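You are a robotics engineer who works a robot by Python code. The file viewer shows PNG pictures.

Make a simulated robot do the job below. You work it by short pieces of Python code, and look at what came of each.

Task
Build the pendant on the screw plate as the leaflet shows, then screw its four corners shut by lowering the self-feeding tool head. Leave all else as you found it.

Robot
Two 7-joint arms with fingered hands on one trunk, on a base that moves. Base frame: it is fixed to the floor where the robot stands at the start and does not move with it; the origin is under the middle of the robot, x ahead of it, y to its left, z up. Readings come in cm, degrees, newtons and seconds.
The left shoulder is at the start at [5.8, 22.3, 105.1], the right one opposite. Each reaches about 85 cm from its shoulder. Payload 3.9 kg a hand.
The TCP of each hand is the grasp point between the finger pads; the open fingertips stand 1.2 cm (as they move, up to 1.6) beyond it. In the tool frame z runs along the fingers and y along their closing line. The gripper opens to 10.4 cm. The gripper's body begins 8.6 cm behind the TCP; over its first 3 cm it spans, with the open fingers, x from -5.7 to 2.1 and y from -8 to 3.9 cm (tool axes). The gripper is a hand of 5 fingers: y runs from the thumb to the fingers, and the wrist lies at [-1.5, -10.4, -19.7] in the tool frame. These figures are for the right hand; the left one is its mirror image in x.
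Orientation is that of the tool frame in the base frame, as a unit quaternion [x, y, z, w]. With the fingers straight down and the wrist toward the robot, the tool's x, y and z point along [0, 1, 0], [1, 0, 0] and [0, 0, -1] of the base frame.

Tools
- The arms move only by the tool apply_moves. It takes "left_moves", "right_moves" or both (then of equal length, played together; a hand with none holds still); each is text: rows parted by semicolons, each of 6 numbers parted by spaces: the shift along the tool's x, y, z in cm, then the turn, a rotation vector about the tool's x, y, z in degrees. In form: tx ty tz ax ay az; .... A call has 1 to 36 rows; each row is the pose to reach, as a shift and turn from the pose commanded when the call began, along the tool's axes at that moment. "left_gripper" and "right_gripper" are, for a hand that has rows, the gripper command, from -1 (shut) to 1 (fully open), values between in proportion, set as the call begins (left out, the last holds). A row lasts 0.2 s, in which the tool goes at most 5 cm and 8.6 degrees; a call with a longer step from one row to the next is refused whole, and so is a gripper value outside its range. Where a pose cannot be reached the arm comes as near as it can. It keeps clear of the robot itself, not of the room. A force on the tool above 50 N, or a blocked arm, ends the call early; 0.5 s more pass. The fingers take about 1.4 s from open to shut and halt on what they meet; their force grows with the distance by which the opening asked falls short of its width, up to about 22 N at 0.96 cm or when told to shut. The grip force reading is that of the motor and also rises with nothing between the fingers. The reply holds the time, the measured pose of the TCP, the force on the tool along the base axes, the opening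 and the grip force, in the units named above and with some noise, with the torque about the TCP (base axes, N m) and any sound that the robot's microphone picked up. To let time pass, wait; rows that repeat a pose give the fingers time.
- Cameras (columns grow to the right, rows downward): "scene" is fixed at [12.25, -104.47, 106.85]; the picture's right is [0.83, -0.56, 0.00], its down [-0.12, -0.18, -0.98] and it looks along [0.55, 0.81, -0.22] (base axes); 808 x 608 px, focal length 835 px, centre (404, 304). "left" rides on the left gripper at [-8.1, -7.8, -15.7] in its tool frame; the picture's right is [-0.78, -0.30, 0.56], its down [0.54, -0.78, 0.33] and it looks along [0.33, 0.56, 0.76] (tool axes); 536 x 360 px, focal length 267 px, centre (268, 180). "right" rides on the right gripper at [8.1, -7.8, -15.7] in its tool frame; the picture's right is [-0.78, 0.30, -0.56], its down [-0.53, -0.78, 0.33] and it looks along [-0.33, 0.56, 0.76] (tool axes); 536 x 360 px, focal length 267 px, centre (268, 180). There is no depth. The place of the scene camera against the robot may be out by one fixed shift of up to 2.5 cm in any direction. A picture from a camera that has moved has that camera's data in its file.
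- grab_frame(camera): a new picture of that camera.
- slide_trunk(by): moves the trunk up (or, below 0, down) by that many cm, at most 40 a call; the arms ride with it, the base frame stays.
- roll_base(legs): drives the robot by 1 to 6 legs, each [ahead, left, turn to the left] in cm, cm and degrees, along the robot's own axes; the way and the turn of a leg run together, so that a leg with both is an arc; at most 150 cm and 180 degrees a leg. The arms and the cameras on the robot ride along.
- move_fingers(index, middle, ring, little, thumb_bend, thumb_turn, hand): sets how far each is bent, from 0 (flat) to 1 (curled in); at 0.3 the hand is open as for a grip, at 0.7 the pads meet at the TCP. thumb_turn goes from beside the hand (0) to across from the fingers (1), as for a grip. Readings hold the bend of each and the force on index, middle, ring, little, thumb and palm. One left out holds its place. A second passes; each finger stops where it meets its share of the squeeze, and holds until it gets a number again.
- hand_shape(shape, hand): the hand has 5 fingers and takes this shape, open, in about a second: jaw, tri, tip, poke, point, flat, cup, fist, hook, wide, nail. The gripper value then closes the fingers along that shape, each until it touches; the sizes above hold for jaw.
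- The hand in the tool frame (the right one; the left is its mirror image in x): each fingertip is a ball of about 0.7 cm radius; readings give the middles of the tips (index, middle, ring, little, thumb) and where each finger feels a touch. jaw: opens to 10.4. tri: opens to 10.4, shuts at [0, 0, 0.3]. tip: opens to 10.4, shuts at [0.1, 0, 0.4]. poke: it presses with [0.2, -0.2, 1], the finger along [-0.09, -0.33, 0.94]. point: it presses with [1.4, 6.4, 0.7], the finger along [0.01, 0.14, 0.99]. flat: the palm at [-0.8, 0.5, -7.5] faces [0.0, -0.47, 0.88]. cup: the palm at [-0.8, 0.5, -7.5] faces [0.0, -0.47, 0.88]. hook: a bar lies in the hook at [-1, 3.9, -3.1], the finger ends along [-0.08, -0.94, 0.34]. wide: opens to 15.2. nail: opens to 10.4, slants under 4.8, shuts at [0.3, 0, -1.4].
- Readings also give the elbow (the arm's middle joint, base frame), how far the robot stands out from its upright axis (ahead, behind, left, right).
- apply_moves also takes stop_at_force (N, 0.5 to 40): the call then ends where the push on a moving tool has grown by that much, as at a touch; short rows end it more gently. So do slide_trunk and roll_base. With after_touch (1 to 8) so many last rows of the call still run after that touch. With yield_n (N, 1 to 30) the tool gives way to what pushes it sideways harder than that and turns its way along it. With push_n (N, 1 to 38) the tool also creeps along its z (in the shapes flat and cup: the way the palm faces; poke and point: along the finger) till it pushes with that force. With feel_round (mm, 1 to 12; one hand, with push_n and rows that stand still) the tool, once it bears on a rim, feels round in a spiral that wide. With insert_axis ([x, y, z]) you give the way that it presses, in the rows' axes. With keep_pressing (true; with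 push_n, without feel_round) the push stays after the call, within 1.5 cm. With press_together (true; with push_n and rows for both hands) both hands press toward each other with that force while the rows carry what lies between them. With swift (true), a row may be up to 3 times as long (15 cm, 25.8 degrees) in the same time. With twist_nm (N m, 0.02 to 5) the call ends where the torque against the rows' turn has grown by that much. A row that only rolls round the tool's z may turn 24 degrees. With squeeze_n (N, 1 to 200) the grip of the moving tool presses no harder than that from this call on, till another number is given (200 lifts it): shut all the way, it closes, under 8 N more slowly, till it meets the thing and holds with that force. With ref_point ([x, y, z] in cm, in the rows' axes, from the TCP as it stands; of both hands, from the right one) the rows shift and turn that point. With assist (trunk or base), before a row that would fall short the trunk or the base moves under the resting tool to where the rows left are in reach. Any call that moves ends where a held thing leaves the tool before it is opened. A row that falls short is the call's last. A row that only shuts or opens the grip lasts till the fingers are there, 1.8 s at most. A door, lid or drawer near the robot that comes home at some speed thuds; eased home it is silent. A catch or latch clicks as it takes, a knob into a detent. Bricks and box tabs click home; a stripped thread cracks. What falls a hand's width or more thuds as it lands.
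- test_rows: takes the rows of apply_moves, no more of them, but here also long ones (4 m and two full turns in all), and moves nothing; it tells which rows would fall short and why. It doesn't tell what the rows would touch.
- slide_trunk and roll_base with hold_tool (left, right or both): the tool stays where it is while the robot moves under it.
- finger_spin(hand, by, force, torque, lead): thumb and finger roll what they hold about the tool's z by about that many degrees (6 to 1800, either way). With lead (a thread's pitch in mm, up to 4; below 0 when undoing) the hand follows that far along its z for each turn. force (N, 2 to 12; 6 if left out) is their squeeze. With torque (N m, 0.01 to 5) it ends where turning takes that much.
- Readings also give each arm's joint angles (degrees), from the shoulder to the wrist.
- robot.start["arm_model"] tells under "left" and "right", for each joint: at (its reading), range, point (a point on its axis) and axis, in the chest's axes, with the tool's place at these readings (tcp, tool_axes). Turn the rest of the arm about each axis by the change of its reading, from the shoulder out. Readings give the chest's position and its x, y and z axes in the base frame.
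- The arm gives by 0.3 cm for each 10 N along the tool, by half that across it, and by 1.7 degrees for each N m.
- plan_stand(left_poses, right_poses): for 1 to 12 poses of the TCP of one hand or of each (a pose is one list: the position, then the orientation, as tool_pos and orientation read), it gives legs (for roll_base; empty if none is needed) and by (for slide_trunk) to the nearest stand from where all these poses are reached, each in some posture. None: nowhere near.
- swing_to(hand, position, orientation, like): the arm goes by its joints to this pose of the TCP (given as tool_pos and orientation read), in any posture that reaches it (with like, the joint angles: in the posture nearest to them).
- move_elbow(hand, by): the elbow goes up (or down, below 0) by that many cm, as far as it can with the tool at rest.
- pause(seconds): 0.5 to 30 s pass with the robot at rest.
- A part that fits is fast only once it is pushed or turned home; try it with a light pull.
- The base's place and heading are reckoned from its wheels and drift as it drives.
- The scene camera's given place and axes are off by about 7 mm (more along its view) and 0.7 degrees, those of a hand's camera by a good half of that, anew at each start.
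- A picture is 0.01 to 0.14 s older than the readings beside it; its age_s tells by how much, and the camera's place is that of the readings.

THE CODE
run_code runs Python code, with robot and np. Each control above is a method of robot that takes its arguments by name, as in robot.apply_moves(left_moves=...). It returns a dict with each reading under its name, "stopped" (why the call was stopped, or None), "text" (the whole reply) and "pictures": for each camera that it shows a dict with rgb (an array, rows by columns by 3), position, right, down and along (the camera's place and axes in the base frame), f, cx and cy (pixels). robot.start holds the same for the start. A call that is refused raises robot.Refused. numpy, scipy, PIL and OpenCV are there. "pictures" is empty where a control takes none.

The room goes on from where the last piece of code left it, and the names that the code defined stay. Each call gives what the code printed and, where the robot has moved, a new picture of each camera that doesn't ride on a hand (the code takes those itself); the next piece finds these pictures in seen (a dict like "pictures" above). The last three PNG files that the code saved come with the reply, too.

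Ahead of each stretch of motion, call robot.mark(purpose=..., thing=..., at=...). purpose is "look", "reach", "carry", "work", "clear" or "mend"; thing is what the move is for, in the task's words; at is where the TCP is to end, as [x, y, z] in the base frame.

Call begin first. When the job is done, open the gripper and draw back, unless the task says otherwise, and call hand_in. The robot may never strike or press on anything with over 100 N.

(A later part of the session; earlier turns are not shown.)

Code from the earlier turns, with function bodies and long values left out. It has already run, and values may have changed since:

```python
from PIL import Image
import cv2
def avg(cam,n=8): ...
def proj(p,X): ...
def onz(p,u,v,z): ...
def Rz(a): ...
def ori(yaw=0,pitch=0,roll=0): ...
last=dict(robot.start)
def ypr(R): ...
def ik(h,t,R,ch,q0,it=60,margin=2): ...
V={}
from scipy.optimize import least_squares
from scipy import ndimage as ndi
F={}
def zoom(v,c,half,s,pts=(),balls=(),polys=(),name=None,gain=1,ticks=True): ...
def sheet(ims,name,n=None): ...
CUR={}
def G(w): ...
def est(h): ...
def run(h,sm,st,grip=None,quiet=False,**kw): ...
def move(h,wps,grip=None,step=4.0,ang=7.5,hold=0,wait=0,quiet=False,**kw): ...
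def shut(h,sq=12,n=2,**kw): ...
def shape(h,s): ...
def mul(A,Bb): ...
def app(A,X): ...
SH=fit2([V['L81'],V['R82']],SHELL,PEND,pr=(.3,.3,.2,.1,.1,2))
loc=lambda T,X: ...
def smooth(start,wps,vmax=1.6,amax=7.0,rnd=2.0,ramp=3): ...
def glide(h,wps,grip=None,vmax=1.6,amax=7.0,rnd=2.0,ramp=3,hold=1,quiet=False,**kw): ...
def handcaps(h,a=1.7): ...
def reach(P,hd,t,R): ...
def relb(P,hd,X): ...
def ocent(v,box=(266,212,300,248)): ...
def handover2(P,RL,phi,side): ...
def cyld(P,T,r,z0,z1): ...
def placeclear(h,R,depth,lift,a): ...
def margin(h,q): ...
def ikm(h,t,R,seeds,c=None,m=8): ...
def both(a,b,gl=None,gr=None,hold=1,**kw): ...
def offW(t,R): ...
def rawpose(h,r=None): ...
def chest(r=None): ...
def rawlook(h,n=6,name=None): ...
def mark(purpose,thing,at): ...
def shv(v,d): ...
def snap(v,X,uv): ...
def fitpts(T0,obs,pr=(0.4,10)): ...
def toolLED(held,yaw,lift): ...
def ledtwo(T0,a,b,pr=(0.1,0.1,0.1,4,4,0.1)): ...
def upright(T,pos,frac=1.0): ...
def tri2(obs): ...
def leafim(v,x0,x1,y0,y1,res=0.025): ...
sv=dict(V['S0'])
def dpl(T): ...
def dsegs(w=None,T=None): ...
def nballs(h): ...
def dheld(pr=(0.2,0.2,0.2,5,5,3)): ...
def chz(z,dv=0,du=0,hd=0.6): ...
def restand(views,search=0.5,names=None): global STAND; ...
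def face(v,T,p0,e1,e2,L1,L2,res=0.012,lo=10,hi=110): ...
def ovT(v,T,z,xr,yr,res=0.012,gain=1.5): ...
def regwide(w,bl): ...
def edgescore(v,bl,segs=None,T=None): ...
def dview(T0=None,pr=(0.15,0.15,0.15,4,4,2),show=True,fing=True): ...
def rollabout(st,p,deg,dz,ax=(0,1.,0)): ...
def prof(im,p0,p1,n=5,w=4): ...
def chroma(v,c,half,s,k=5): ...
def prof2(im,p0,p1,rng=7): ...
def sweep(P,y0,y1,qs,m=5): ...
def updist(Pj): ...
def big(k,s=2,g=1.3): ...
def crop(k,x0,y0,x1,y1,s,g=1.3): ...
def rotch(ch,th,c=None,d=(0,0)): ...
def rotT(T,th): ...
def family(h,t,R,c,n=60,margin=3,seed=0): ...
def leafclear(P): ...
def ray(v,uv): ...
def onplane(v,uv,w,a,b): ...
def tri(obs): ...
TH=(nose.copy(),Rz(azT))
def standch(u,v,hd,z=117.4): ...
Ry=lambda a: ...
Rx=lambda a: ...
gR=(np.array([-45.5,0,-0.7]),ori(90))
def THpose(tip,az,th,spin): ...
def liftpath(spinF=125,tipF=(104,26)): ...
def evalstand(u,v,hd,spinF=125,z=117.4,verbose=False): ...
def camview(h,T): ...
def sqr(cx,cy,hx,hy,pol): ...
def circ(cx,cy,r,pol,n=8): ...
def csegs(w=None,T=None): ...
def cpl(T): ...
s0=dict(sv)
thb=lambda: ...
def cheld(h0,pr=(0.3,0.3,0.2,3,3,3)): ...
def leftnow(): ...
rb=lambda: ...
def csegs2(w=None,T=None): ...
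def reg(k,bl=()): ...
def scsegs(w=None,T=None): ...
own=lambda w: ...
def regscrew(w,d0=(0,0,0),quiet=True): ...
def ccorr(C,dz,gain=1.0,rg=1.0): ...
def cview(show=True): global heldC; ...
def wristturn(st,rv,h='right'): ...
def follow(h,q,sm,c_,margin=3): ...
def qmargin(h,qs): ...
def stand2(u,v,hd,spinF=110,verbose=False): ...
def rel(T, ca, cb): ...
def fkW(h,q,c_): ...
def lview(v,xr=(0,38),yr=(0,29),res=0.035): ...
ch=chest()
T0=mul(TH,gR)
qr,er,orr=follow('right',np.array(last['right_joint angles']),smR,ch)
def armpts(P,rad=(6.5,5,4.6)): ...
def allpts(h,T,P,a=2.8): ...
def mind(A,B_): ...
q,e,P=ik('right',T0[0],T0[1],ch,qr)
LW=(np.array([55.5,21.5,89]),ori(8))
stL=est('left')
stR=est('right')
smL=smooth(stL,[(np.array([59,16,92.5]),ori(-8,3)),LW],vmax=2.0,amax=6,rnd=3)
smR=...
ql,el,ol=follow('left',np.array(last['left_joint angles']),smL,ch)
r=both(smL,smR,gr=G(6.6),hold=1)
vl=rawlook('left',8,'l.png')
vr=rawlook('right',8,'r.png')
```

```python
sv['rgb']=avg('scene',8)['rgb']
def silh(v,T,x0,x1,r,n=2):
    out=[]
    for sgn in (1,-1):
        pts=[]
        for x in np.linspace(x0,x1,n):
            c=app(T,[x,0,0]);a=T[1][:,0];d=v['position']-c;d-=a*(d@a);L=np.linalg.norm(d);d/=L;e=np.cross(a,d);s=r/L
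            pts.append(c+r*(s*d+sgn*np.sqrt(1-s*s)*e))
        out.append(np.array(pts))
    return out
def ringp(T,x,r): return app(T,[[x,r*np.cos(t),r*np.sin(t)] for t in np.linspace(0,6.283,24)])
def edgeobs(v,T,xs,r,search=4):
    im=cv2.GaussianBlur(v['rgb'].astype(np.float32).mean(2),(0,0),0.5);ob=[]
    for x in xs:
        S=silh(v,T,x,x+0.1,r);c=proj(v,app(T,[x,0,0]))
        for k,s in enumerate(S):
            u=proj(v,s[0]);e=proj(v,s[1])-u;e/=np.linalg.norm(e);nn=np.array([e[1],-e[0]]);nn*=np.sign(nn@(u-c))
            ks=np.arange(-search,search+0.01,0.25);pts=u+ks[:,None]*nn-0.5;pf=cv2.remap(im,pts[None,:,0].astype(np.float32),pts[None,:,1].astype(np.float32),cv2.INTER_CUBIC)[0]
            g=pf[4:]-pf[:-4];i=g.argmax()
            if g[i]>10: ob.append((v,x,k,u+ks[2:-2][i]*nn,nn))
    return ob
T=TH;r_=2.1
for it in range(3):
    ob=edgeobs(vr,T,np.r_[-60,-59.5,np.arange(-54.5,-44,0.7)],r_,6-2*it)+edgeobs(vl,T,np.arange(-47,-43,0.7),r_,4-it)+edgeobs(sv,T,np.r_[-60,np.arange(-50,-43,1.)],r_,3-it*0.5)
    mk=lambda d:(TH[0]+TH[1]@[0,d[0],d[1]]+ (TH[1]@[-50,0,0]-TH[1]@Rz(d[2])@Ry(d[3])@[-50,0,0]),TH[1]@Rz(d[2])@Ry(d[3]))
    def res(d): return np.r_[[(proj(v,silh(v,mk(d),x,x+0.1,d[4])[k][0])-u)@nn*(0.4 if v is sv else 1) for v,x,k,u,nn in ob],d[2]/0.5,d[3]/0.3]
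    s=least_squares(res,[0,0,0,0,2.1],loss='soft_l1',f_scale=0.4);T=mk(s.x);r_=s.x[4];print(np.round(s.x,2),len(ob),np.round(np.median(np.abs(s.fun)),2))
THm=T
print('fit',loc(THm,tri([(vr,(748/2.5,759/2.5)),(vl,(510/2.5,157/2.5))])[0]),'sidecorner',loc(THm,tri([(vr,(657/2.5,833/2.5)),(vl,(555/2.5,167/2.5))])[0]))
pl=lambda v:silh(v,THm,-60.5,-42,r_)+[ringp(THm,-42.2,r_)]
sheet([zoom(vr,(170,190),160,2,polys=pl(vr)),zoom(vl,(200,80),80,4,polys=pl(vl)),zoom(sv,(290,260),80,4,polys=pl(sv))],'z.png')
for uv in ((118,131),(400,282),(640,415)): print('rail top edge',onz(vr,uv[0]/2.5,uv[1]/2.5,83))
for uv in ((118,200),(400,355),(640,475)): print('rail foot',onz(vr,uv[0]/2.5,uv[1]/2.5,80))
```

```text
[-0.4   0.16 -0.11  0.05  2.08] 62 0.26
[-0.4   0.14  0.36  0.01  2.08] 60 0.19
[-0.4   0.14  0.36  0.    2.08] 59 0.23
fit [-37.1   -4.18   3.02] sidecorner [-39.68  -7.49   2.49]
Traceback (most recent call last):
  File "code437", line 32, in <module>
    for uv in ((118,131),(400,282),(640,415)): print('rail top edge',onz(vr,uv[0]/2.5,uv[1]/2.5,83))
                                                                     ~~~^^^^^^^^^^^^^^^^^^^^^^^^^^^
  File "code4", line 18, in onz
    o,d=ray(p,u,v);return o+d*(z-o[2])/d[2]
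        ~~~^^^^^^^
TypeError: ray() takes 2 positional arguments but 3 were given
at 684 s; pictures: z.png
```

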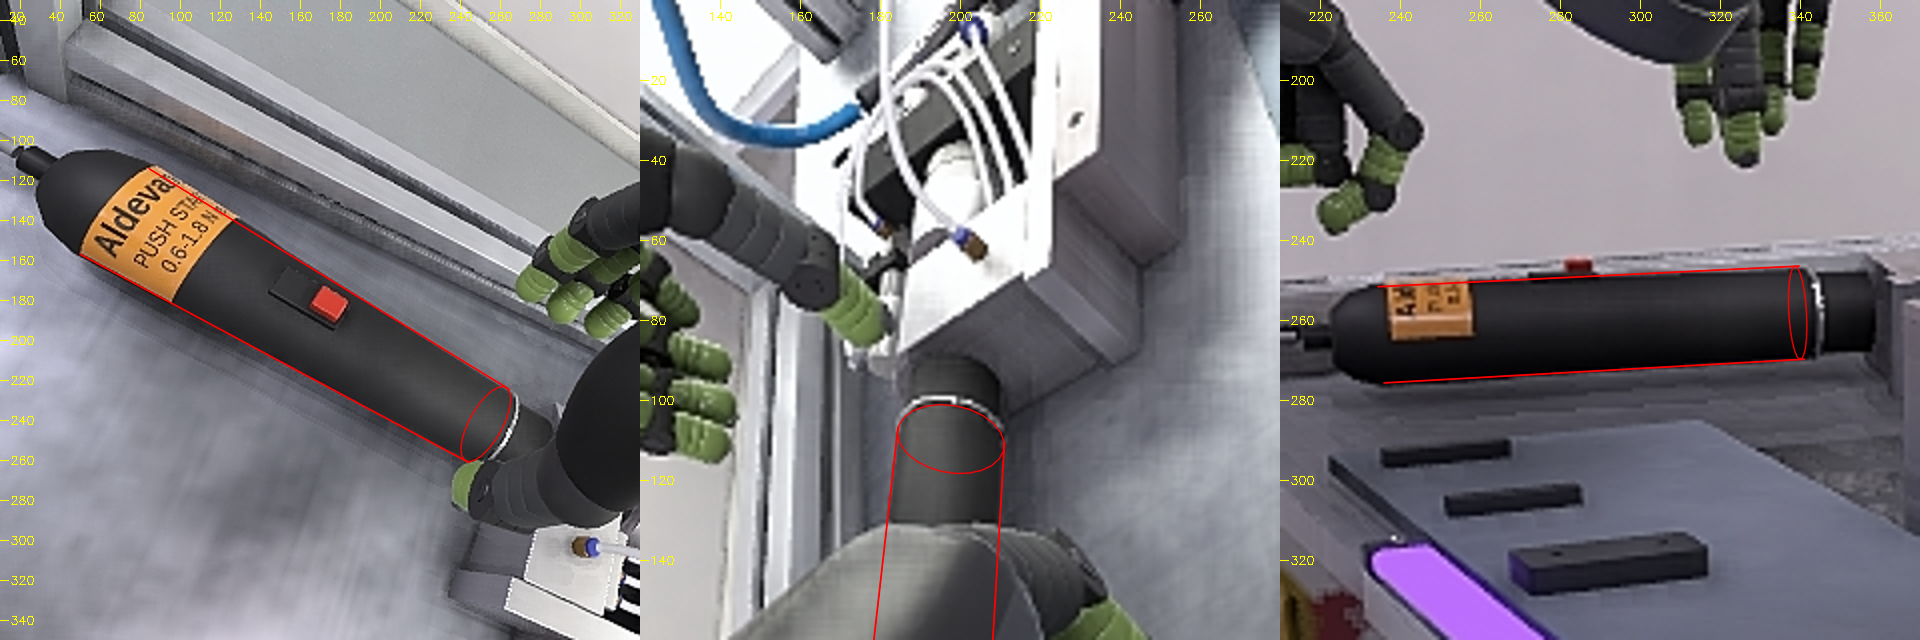

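```python
def ray(v,uv,w=None):
    if w is not None: uv=(uv,w)
    d=v['along']+v['right']*(uv[0]-v['cx'])/v['f']+v['down']*(uv[1]-v['cy'])/v['f'];return v['position'],d/np.linalg.norm(d)
for uv in ((112,138),(400,290),(640,420)): print('rail top edge',onz(vr,uv[0]/2.5,uv[1]/2.5,83),onz(vr,uv[0]/2.5,uv[1]/2.5,84))
for uv in ((118,203),(400,355),(640,475)): print('rail foot',onz(vr,uv[0]/2.5,uv[1]/2.5,80))
print('upright foot',[onz(vr,u_/2.5,v_/2.5,80) for u_,v_ in ((55,180),(108,205))])
print(onz(vl,398/2.5,300/2.5,83),onz(vl,425/2.5,250/2.5,80))
TH0=TH;TH=THm;gR=(np.array([-45.5,0,-1.4]),ori(90));T0=mul(TH,gR);print(T0[0],ypr(T0[1]),CUR['right'][0],est('right')[0])
```

```text
rail top edge [59.93 43.42 83.  ] [60.34 42.72 84.  ]
rail top edge [69.54 43.17 83.  ] [69.53 42.48 84.  ]
rail top edge [80.74 42.71 83.  ] [80.25 42.03 84.  ]
rail foot [60.06 43.11 80.  ]
rail foot [70.62 42.28 80.  ]
rail foot [82.82 41.79 80.  ]
upright foot [array([58.32, 42.87, 80.  ]), array([59.88, 42.86, 80.  ])]
[86.57 44.08 83.  ] [94.95 44.93 80.  ]
[79.01 35.2  81.29] [80.22 -0.    0.  ] [78.77 34.15 90.98] [78.69 34.07 90.99]
at 684 s; pictures: none, as the robot has not moved
```

```python
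st=est('right');off=st[0]-CUR['right'][0]
r=glide('right',[(T0[0]+off+[0,0,6],T0[1]),(T0[0]+off+[0,0,1.3],T0[1])],grip=G(5.9),vmax=1.1,rnd=1.2,hold=1)
print(last['right_fingertips'])
vr=rawlook('right',8,'r.png');vl=rawlook('left',8)
def hfit(views,T0_,xs=None,pr=(1,1,2,2)):
    T=T0_
    for it in range(3):
        ob=[]
        for v,xx in views: ob+=edgeobs(v,T,xx,2.08,5-1.5*it)
        mk=lambda d:mul(T0_,mul((np.array([-48,d[0],d[1]]),Rz(d[2])@Ry(d[3])),(np.array([48.,0,0]),np.eye(3))))
        s=least_squares(lambda d:np.r_[[(proj(v,silh(v,mk(d),x,x+0.1,2.08)[k][0])-u)@nn for v,x,k,u,nn in ob],0.3*d/np.array(pr)],np.zeros(4),loss='soft_l1',f_scale=0.4);T=mk(s.x)
    print('hfit',np.round(s.x,2),len(ob),np.round(np.median(np.abs(s.fun)),2));return T
T1=hfit([(vr,np.r_[np.arange(-54.5,-48,0.5)])],TH,pr=(1,0.1,0.3,0.1));print('axis at grip in tool',loc(CUR['right'],app(T1,[-45.5,0,0])))
zoom(vr,(200,170),150,3,polys=silh(vr,T1,-60.5,-42,2.08),name='z.png');None
```

```text
right t=686.5 [78.98 35.24 82.75] ypr [80.3  -0.08 -0.24] F [ 0.34 -0.25  0.3 ] T [ 0.01 -0.01 -0.01] w 5.81 g 0.0 ff [0.0, 0.1, 0.0, 0.0, 0.1, 0.1] q [60.6, 3.6, -54.6, 56.5, 59.7, -61.3, -23.9] elb [ 61.65  -0.38 101.05]
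[[0.57, 3.66, 0.39], [-1.12, 3.53, 0.44], [-2.79, 3.71, 0.01], [-4.32, 3.85, -1.18], [0.0, -3.75, 0.36]]
hfit [-0.14  0.23 -0.32  0.06] 23 0.27
axis at grip in tool [ 0.02 -0.16 -0.16]
at 686 s; pictures: scene, r.png, z.png
```

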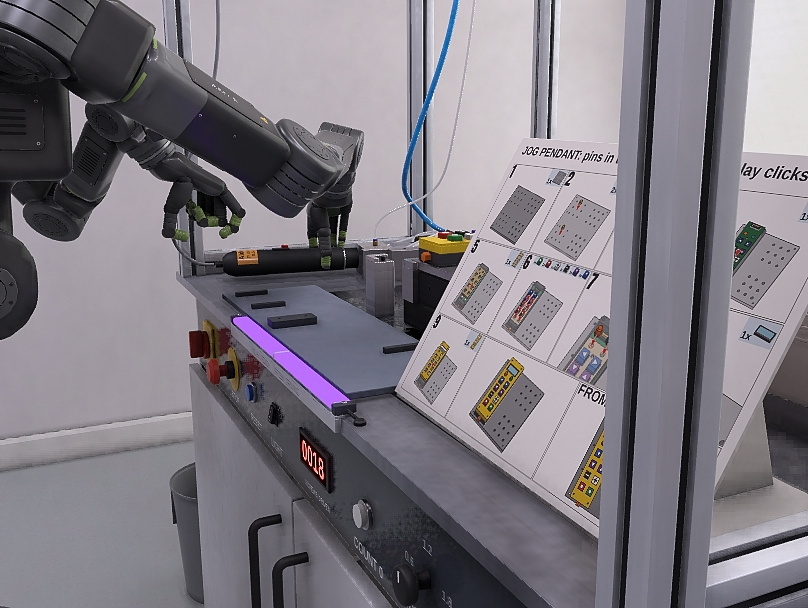

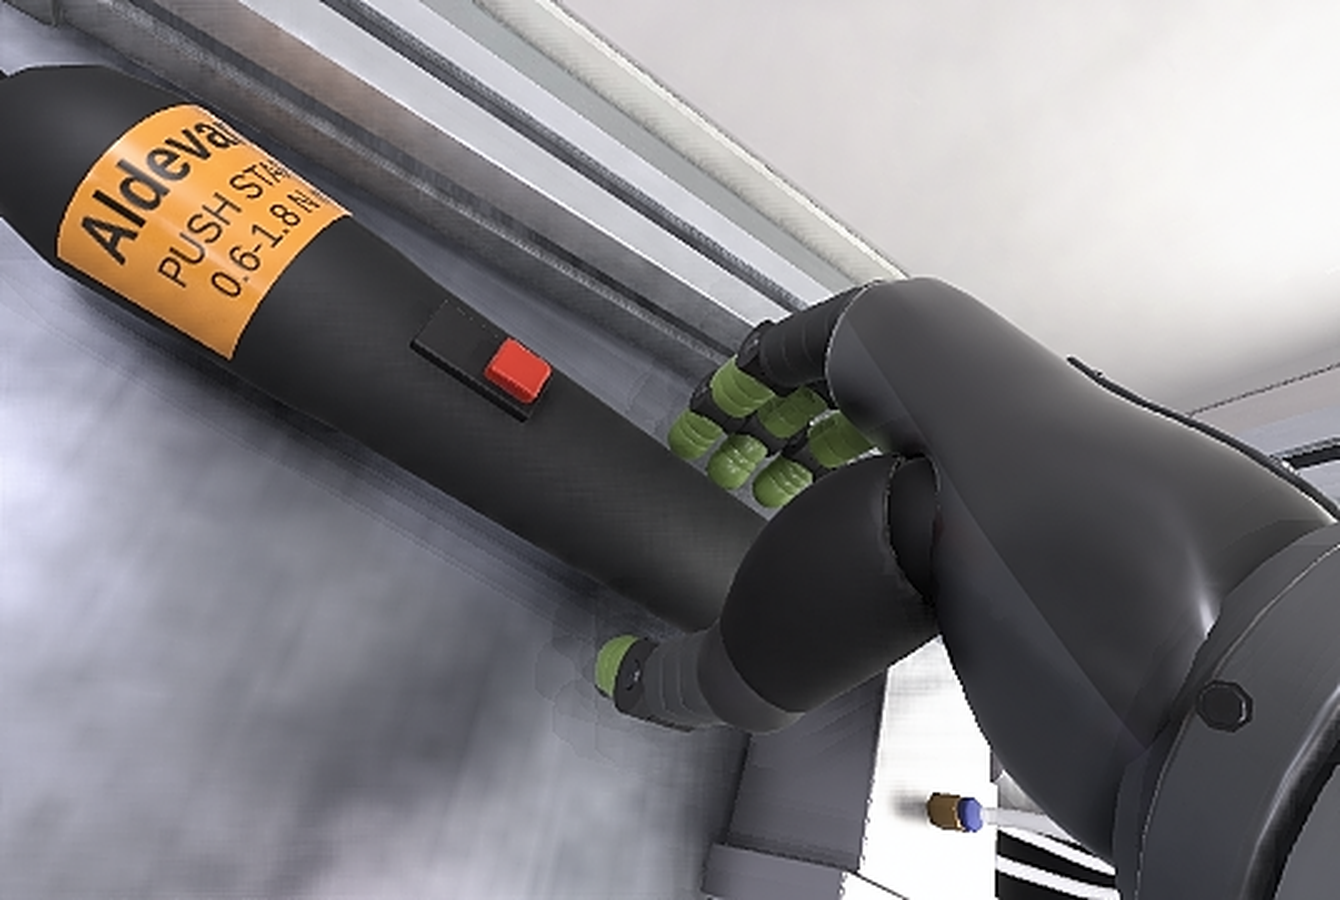

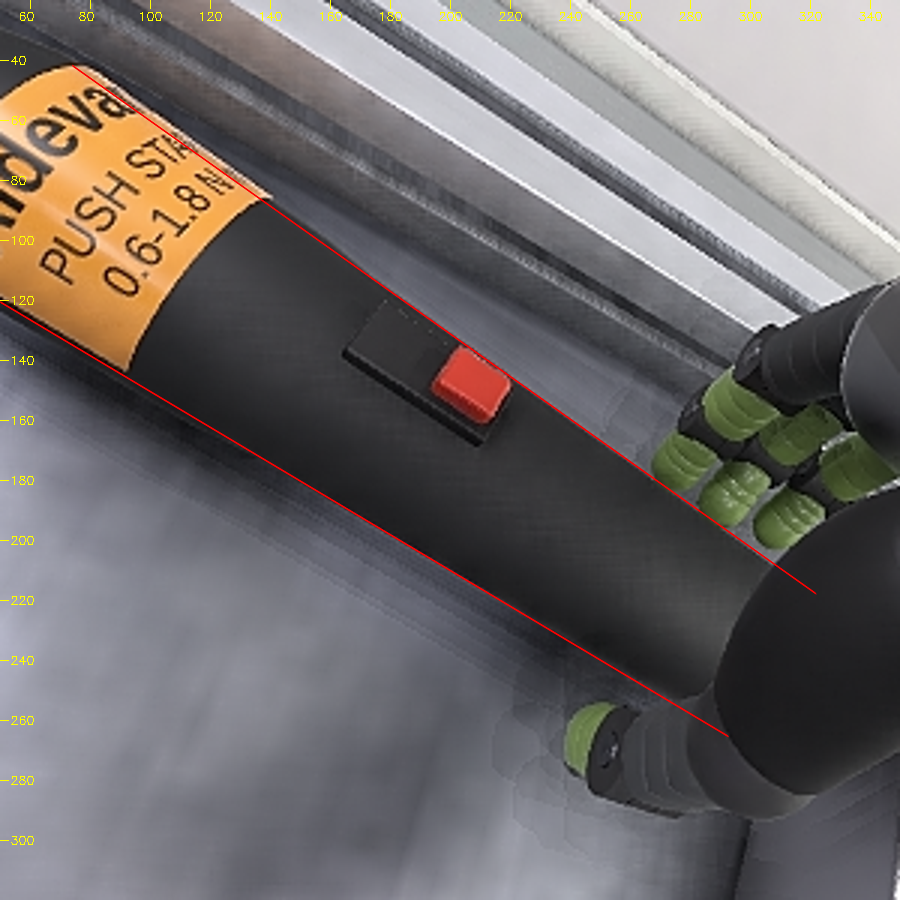

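```python
st=est('right');d=st[1]@[0,-0.1,0]
r=move('right',[(st[0]+d+[0,0,-1.0],st[1]),(st[0]+d+[0,0,-1.8],st[1])],step=0.25,stop_at_force=2)
print(last['right_fingertips'],last['right_bend'])
```

```text
STOPPED: stopped in row 9 (right hand): the force on the tool changed by as much as was asked; the commanded pose now lies on the row's line, as far along as the tool got
right t=688.9 [78.97 35.32 81.13] ypr [80.3   0.04 -0.23] F [ 0.03 -0.2   0.6 ] T [ 0.02 -0.02  0.  ] w 5.89 g 0.0 ff [0.0, 0.5, 0.0, 0.1, 0.1, 0.0] q [59.5, 3.1, -54.6, 54.5, 59.6, -59.5, -25.6] elb [ 61.02   0.12 100.57]
  >> right_touch [None, [-0.61, 3.59, 1.17], None, None, None]
  >> stopped in row 9 (right hand) the force on the tool changed by as much as was asked; the commanded pose now lies on the row's line, as far along as the tool got
[[0.57, 3.66, 0.39], [-1.06, 3.63, 0.37], [-2.79, 3.71, 0.01], [-4.32, 3.85, -1.18], [0.0, -3.75, 0.36]] [0.47, 0.47, 0.47, 0.48, 0.48, 1.0]
at 689 s; pictures: scene
```

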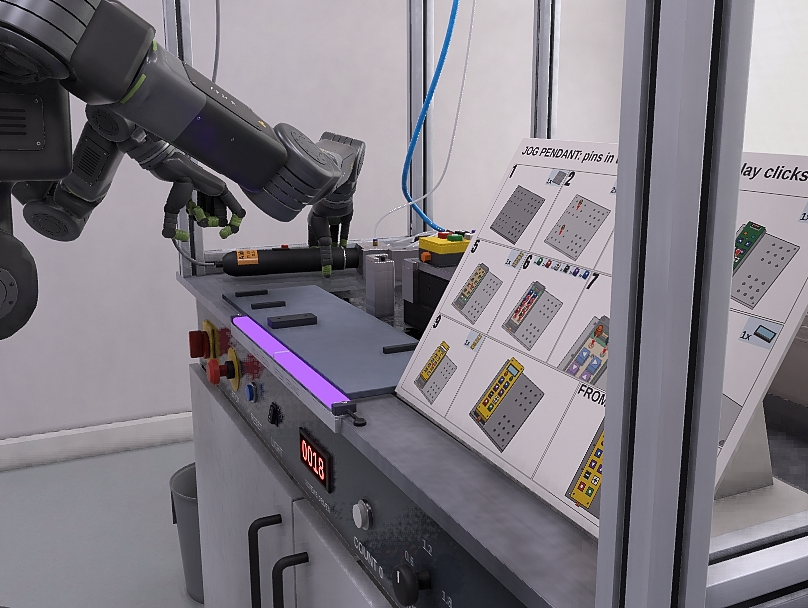

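```python
r=shut('right',200,3);print(last['right_bend'],last['right_touch'])
vr=rawlook('right',8,'r.png');vR0=vr
```

```text
right t=690.2 [78.91 35.36 81.18] ypr [80.41 -0.09 -0.13] F [-0.02  3.24 -1.  ] T [-0.03  0.04  0.05] w 2.77 g 0.1 ff [0.5, 0.5, 2.0, 0.3, 0.9, 0.0] q [59.6, 3.0, -54.6, 54.4, 59.7, -59.6, -25.7] elb [ 61.18  -0.04 100.58]
  >> right_mean force [0.01, 0.79, 0.22]
  >> right_touch [[0.58, 1.71, -0.18], [-1.02, 1.5, -0.07], [-2.83, 1.59, -0.24], None, [0.33, -2.58, 1.23]]
[[0.63, 2.04, 0.42], [-1.11, 1.88, 0.35], [-2.82, 1.97, 0.09], [-4.23, 2.53, -1.18], [0.04, -2.26, 0.43]]
[0.6, 0.61, 0.6, 0.59, 0.59, 1.0] [[0.58, 1.71, -0.18], [-1.02, 1.5, -0.07], [-2.83, 1.59, -0.24], None, [0.33, -2.58, 1.23]]
at 691 s; pictures: scene, r.png
```

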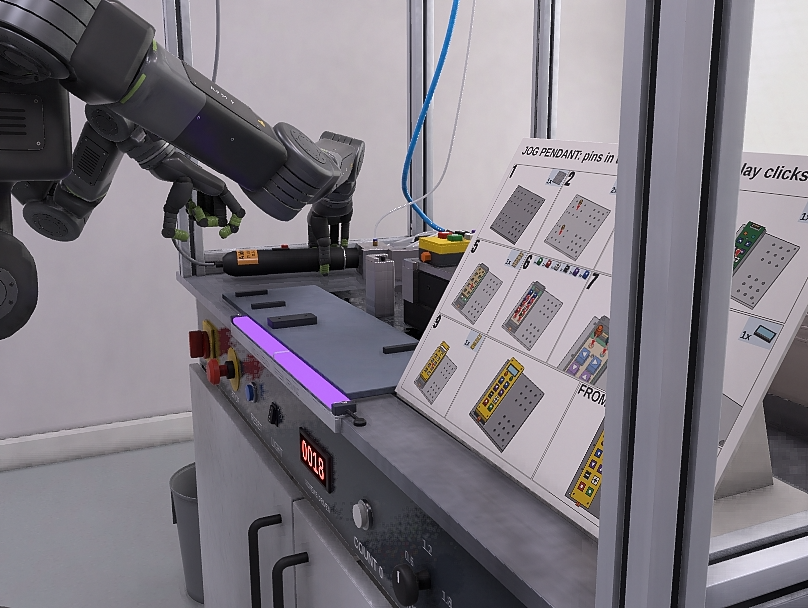

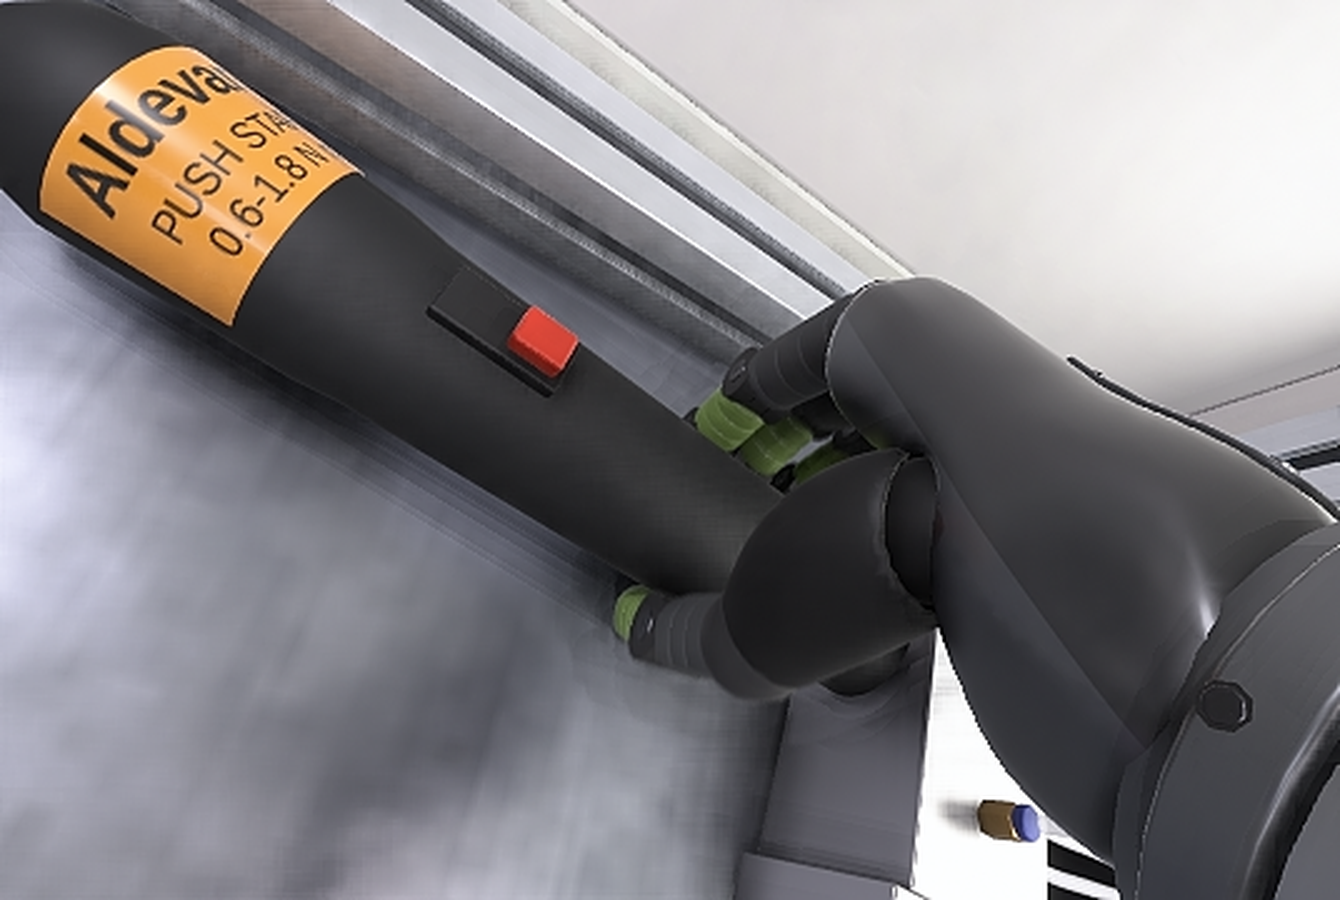

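```python
st=est('right');r=run('right',[(st[0]+[0,0,0.08],st[1])]*5,st,-1);print(last['right_bend'],last['right_fingertips'],r.get('right_mean force'))
vr=rawlook('right',8,'r.png')
```

```text
right t=691.8 [78.91 35.22 81.17] ypr [80.75 -0.11 -0.02] F [ 0.06  2.14 -4.2 ] T [0.12 0.06 0.21] w 2.25 g 22.1 ff [15.4, 7.5, 4.1, 1.8, 25.4, 0.1] q [59.5, 3.1, -54.5, 54.5, 60.0, -59.6, -26.1] elb [ 61.2   -0.33 100.38]
  >> right_mean force [0.02, 1.66, -3.68]
  >> right_touch [[0.69, 1.81, 0.08], [-1.03, 1.42, 0.4], [-2.75, 1.62, -0.3], [-4.35, 1.91, -1.31], [0.04, -1.82, -0.48]]
[0.62, 0.63, 0.61, 0.59, 0.61, 1.0] [[0.67, 1.77, 0.39], [-1.11, 1.64, 0.41], [-2.78, 2.05, -0.03], [-4.3, 2.41, -1.16], [0.12, -1.83, 0.23]] [0.02, 1.66, -3.68]
at 692 s; pictures: scene, r.png
```

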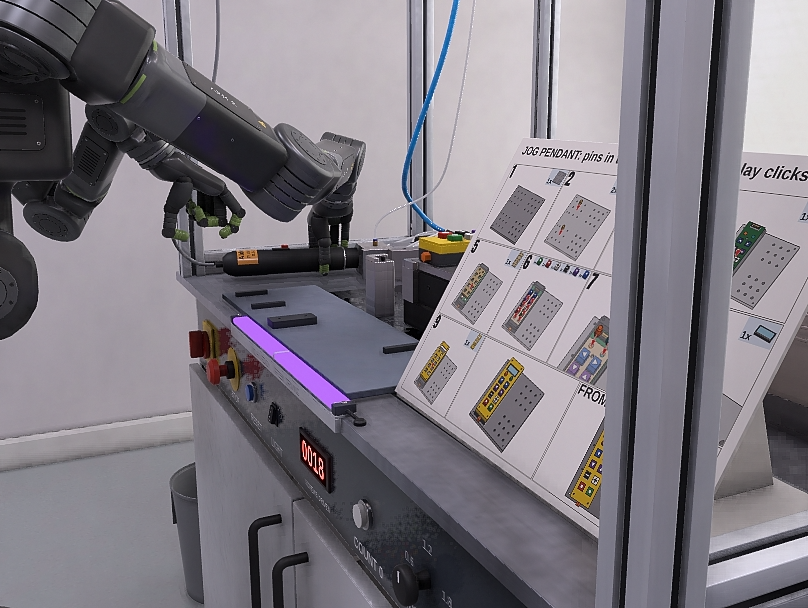

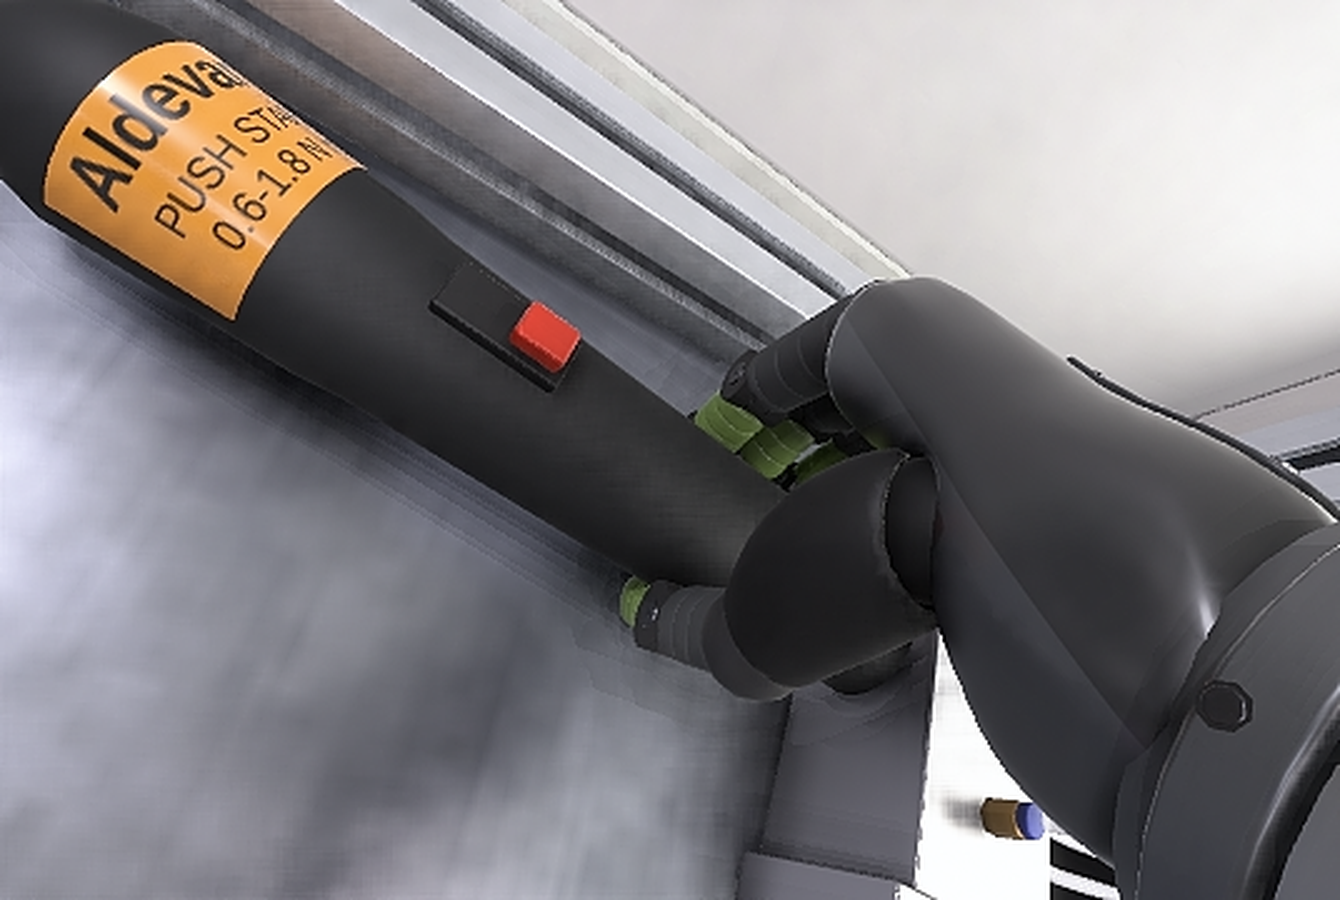

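```python
mark('carry','tool head',[94.3,-7.4,139])
vLa=rawlook('left',8)
st=est('right');r=run('right',[(st[0]+[0,0,z_],st[1]) for z_ in (0.2,0.5,0.9,1.3,1.6,1.7,1.7,1.7,1.7,1.7)],st);print(last['right_bend'],last['right_fingertips'])
vr=rawlook('right',8,'r.png');vl=rawlook('left',8,'l.png');sv['rgb']=avg('scene',8)['rgb'];Image.fromarray(crop(sv,160,180,480,310,5)).save('z.png')
```

```text
right t=694.1 [79.07 35.25 83.04] ypr [80.3  -0.17  0.32] F [  0.61  -0.   -20.7 ] T [-0.    0.21  0.2 ] w 2.07 g 21.6 ff [11.5, 6.4, 4.3, 2.4, 22.2, 0.1] q [60.5, 3.8, -54.1, 57.2, 59.7, -62.0, -23.7] elb [ 61.46  -0.31 101.04]
  >> right_mean force [1.46, 0.15, -20.13]
  >> right_touch [[0.6, 1.68, -0.12], [-1.01, 1.44, 0.06], [-2.68, 1.64, -0.19], [-4.28, 2.07, -1.21], [0.11, -1.66, -0.56]]
[0.61, 0.62, 0.59, 0.59, 0.61, 1.0] [[0.67, 1.77, 0.39], [-1.11, 1.82, 0.44], [-2.73, 2.1, 0.12], [-4.3, 2.41, -1.16], [-0.05, -1.77, 0.32]]
at 695 s; pictures: scene, r.png, l.png, z.png
```

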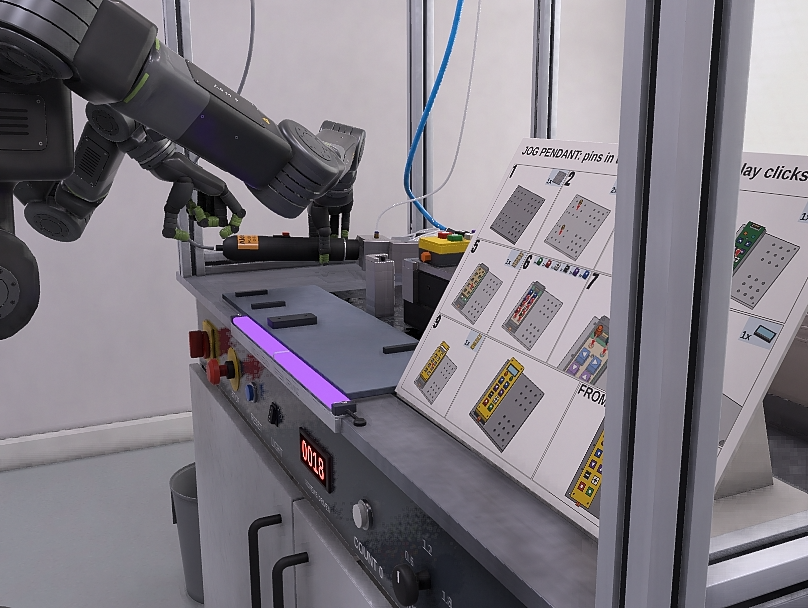

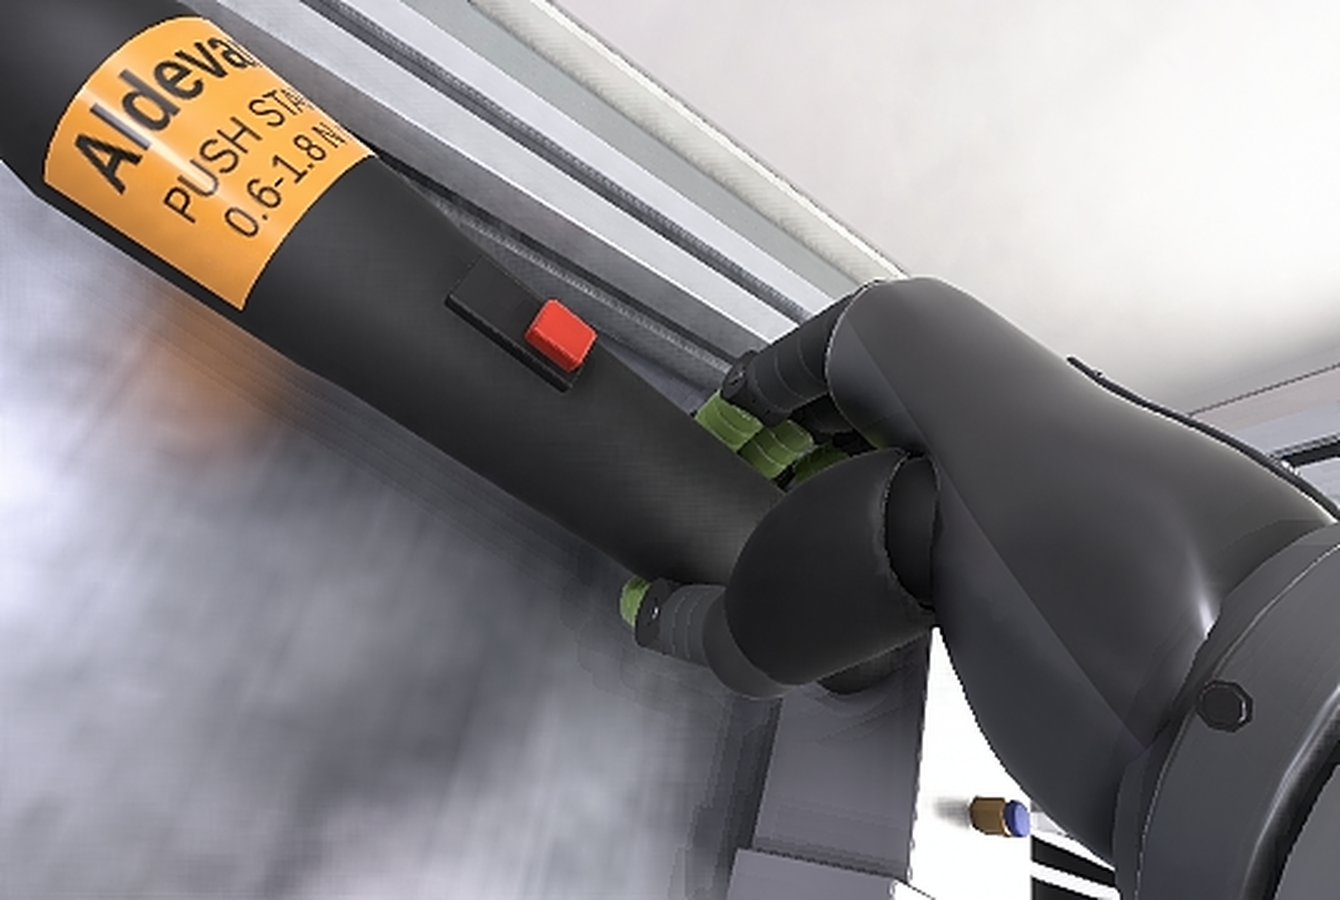

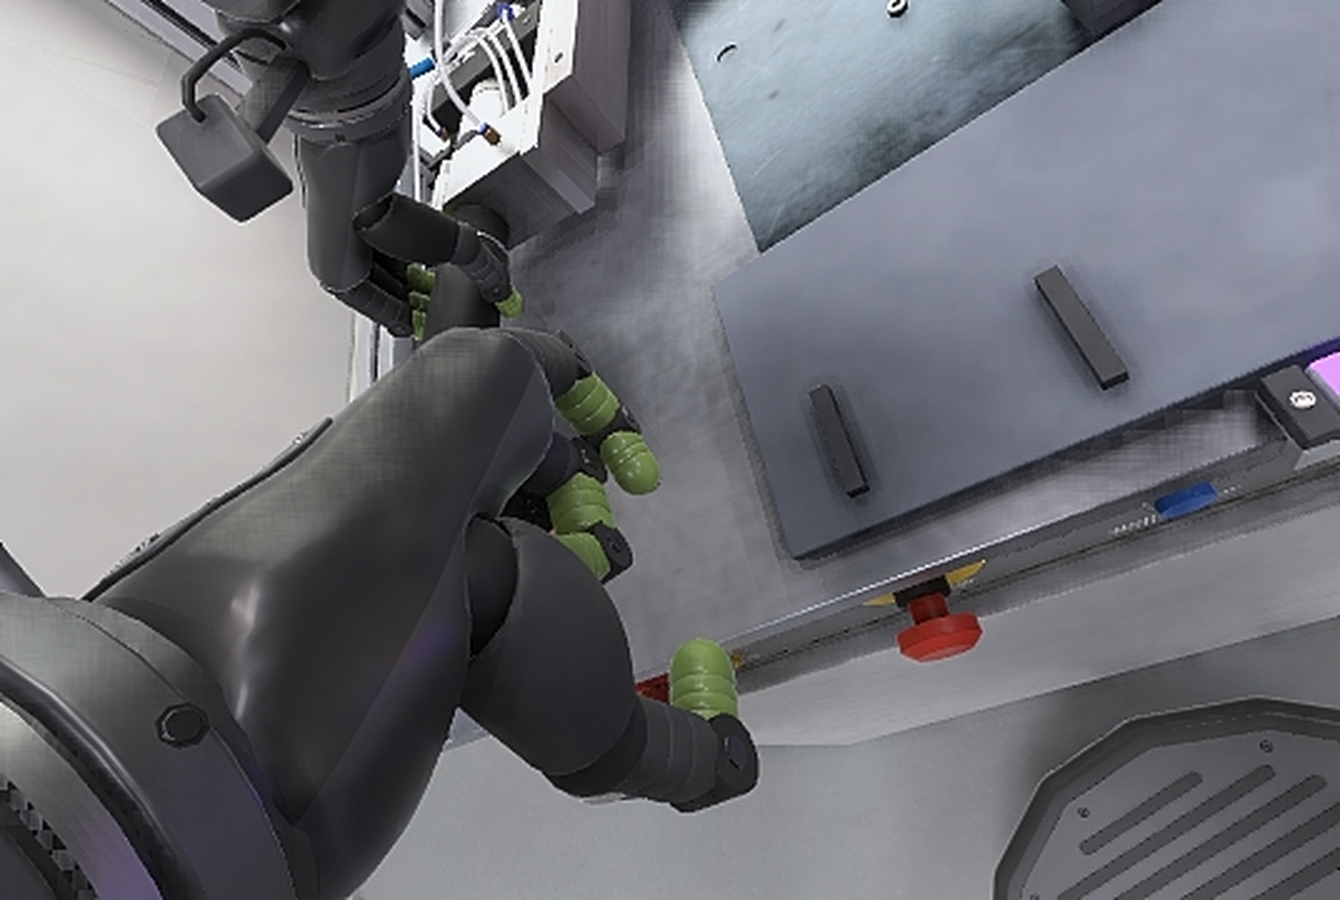

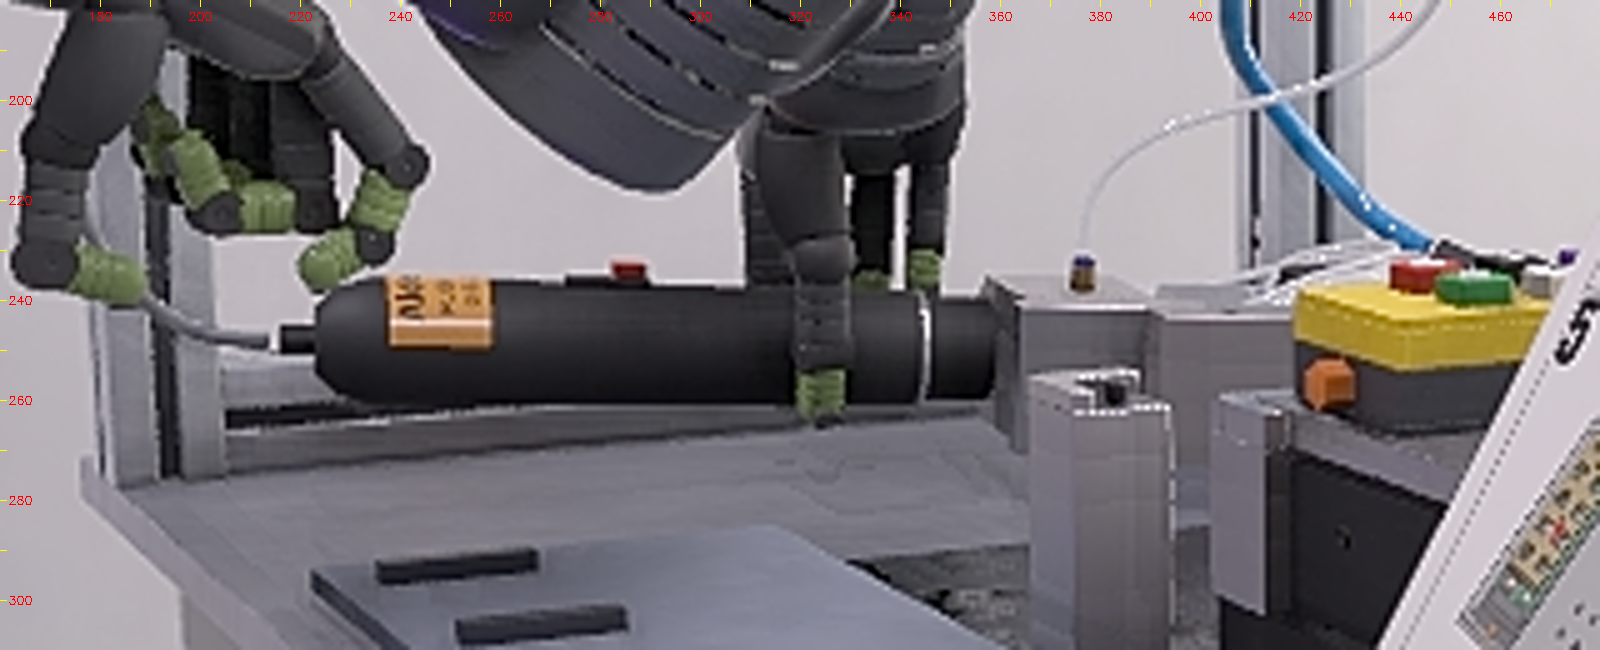

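```python
ksR=[k for k in V if k[0]=='R'][-6:];print([(k,np.round(V[k]['position'],1).tolist()) for k in ksR])
vA,vB,vC=[V[k] for k in ksR[-5:-2]]
sheet([crop(vA,140,155,200,205,9),crop(vB,160,110,230,170,8)[:450,:540],crop(vC,170,100,240,165,8)[:450,:540]],'z.png')
sheet([crop(vA,220,270,380,360,5),crop(vB,270,270,430,360,5)],'z2.png')
```

```text
[('R423', [72.7, -18.6, 114.3]), ('R425', [69.5, 27.0, 106.4]), ('R426', [69.8, 27.9, 98.2]), ('R428', [69.9, 28.1, 96.7]), ('R429', [70.0, 27.9, 96.5]), ('R431', [69.9, 27.9, 98.5])]
at 695 s; pictures: z.png, z2.png
```

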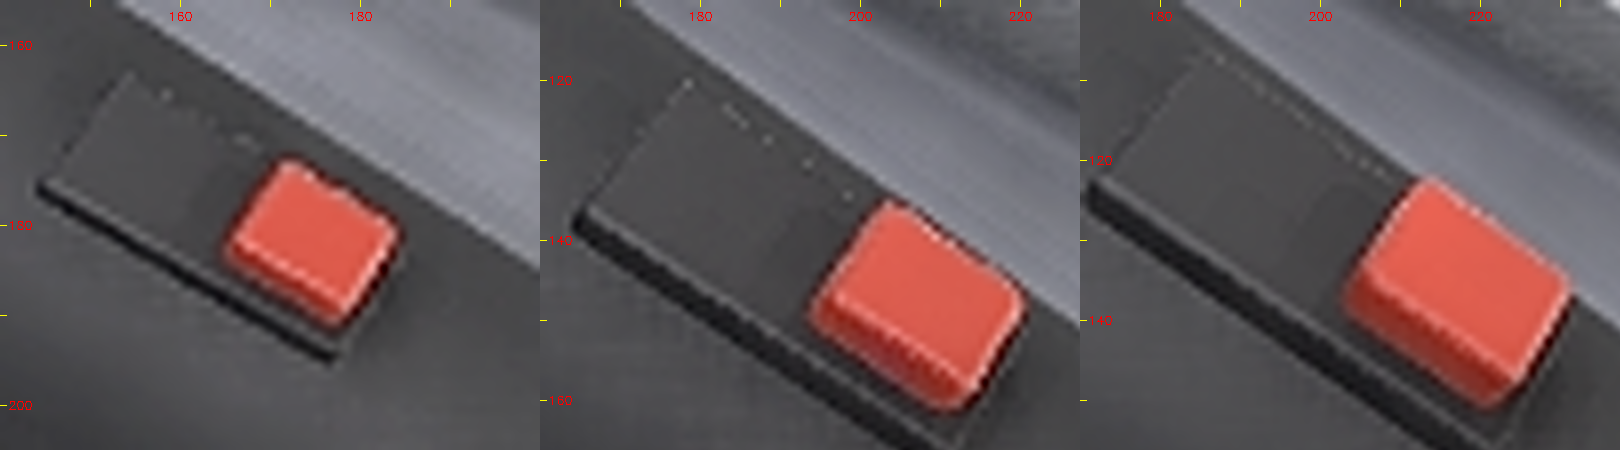

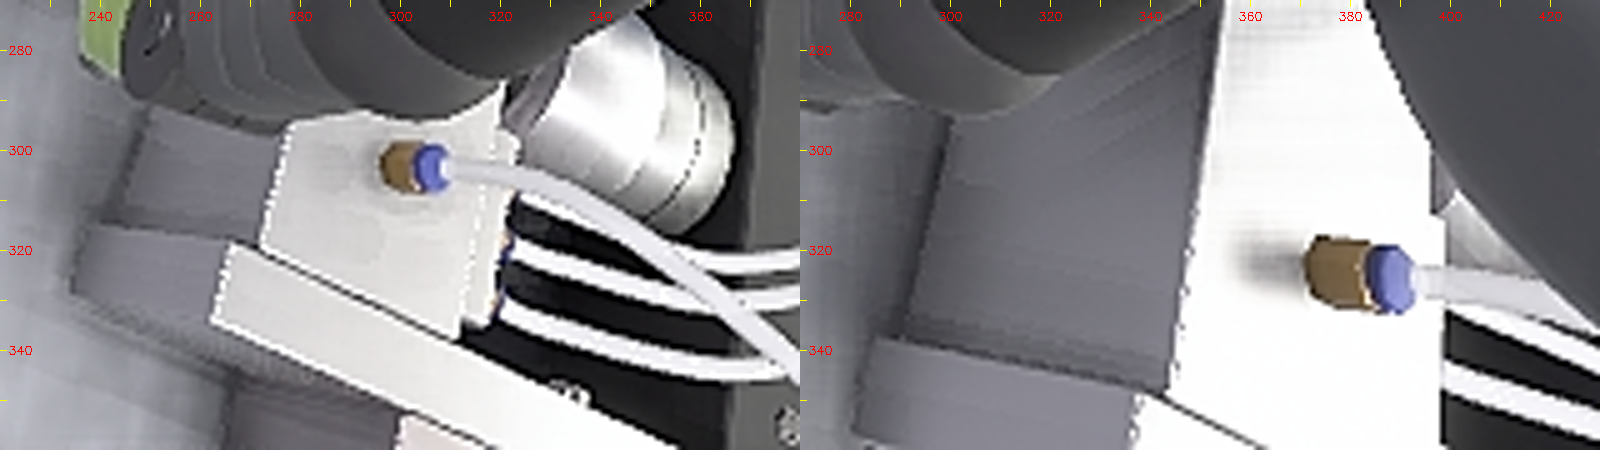

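```python
def comp(mask,near=None):
    lab,n=ndi.label(mask)
    if n==0: return None
    sz=ndi.sum(mask,lab,range(1,n+1));cs=np.array(ndi.center_of_mass(mask,lab,range(1,n+1)))[:,::-1]+0.5
    sc=np.where(sz>12,-np.linalg.norm(cs-near,axis=1),-1e9) if near is not None else sz
    return lab==int(np.argmax(sc))+1
def marks(v,pred=None):
    im=v['rgb'].astype(float);R_,G_,B_=im[...,0],im[...,1],im[...,2];o={}
    cen=lambda m:np.array(ndi.center_of_mass(m))[::-1]+0.5
    m=comp((R_>2.0*G_)&(R_>2.0*B_)&(G_<1.5*B_+15)&(R_>70),pred and pred['red'])
    if m is not None: o['red']=cen(m)
    m=comp((B_>1.45*R_+10)&(B_>1.35*G_)&(B_>70),pred and pred['blue'])
    if m is not None: o['blue']=cen(m)
    mk_=(R_>1.2*G_)&(G_>1.35*B_)&(R_>90);mk_[:,260:]=False;m=comp(mk_)
    if m is not None:
        m=ndi.binary_fill_holes(m);yy,xx=np.nonzero(m);P_=np.c_[xx,yy]+0.5
        for k,d in (('lf',(0.25,1.)),('lr',(-1,0.42))):
            s=P_@np.array(d)/np.linalg.norm(d);o[k]=P_[s>s.max()-0.8].mean(0)
    return o
MK={}
pa=[dict(red=np.array(a_),blue=np.array(b_)) for a_,b_ in (((174,182),(306,303)),((207,148),(387,326)),((217,137),(407,327)))]
ms=[marks(v,p_) for v,p_ in zip((vA,vB,vC),pa)];print(ms)
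vLpre=V['L424'] if 'L424' in V else None
X,e=tri([(vA,ms[0]['blue']),(vB,ms[1]['blue']),(vLpre,(501.5/2.5,148/2.5))]);MK['blue']=loc(TH,X);print('blue',MK['blue'],e)
X,e=tri([(v,m['red']) for v,m in zip((vA,vB,vC),ms)]+[(s0,(284.5,246.3))]);MK['red']=loc(TH,X);print('red',MK['red'],e)
for k in ('lf','lr'):
    X,e=tri([(v,m[k]) for v,m in zip((vA,vB,vC),ms)]);MK[k]=loc(TH,X);print(k,MK[k],np.linalg.norm(MK[k][1:]),e)
```

```text
[{'red': array([173.99, 181.7 ]), 'blue': array([306.07, 303.6 ]), 'lf': array([ 94.75, 179.25]), 'lr': array([ 51., 156.])}, {'red': array([207.06, 148.4 ]), 'blue': array([388.13, 326.17]), 'lf': array([ 91.5 , 142.17]), 'lr': array([ 24.1, 101.5])}, {'red': array([216.85, 136.9 ]), 'blue': array([409.45, 329.15]), 'lf': array([ 91.5 , 128.83]), 'lr': array([16.9, 82.5])}]
blue [-36.97  -4.17   3.83] [ 0.   0.4 -0.5 -0.4 -0.4 -1.1]
red [-51.97   0.01   2.69] [ 0.8  0.2  0.4 -0.5 -0.9  0.4 -0.5 -0.4]
lf [-56.99  -2.04   0.02] 2.0422170092269645 [ 0.7  0.1  0.6 -0.8 -1.   0.6]
lr [-60.19  -2.18   0.38] 2.2111553877555763 [ 0.4 -0.1  0.6 -0.7 -0.8  0.7]
at 695 s; pictures: none, as the robot has not moved
```

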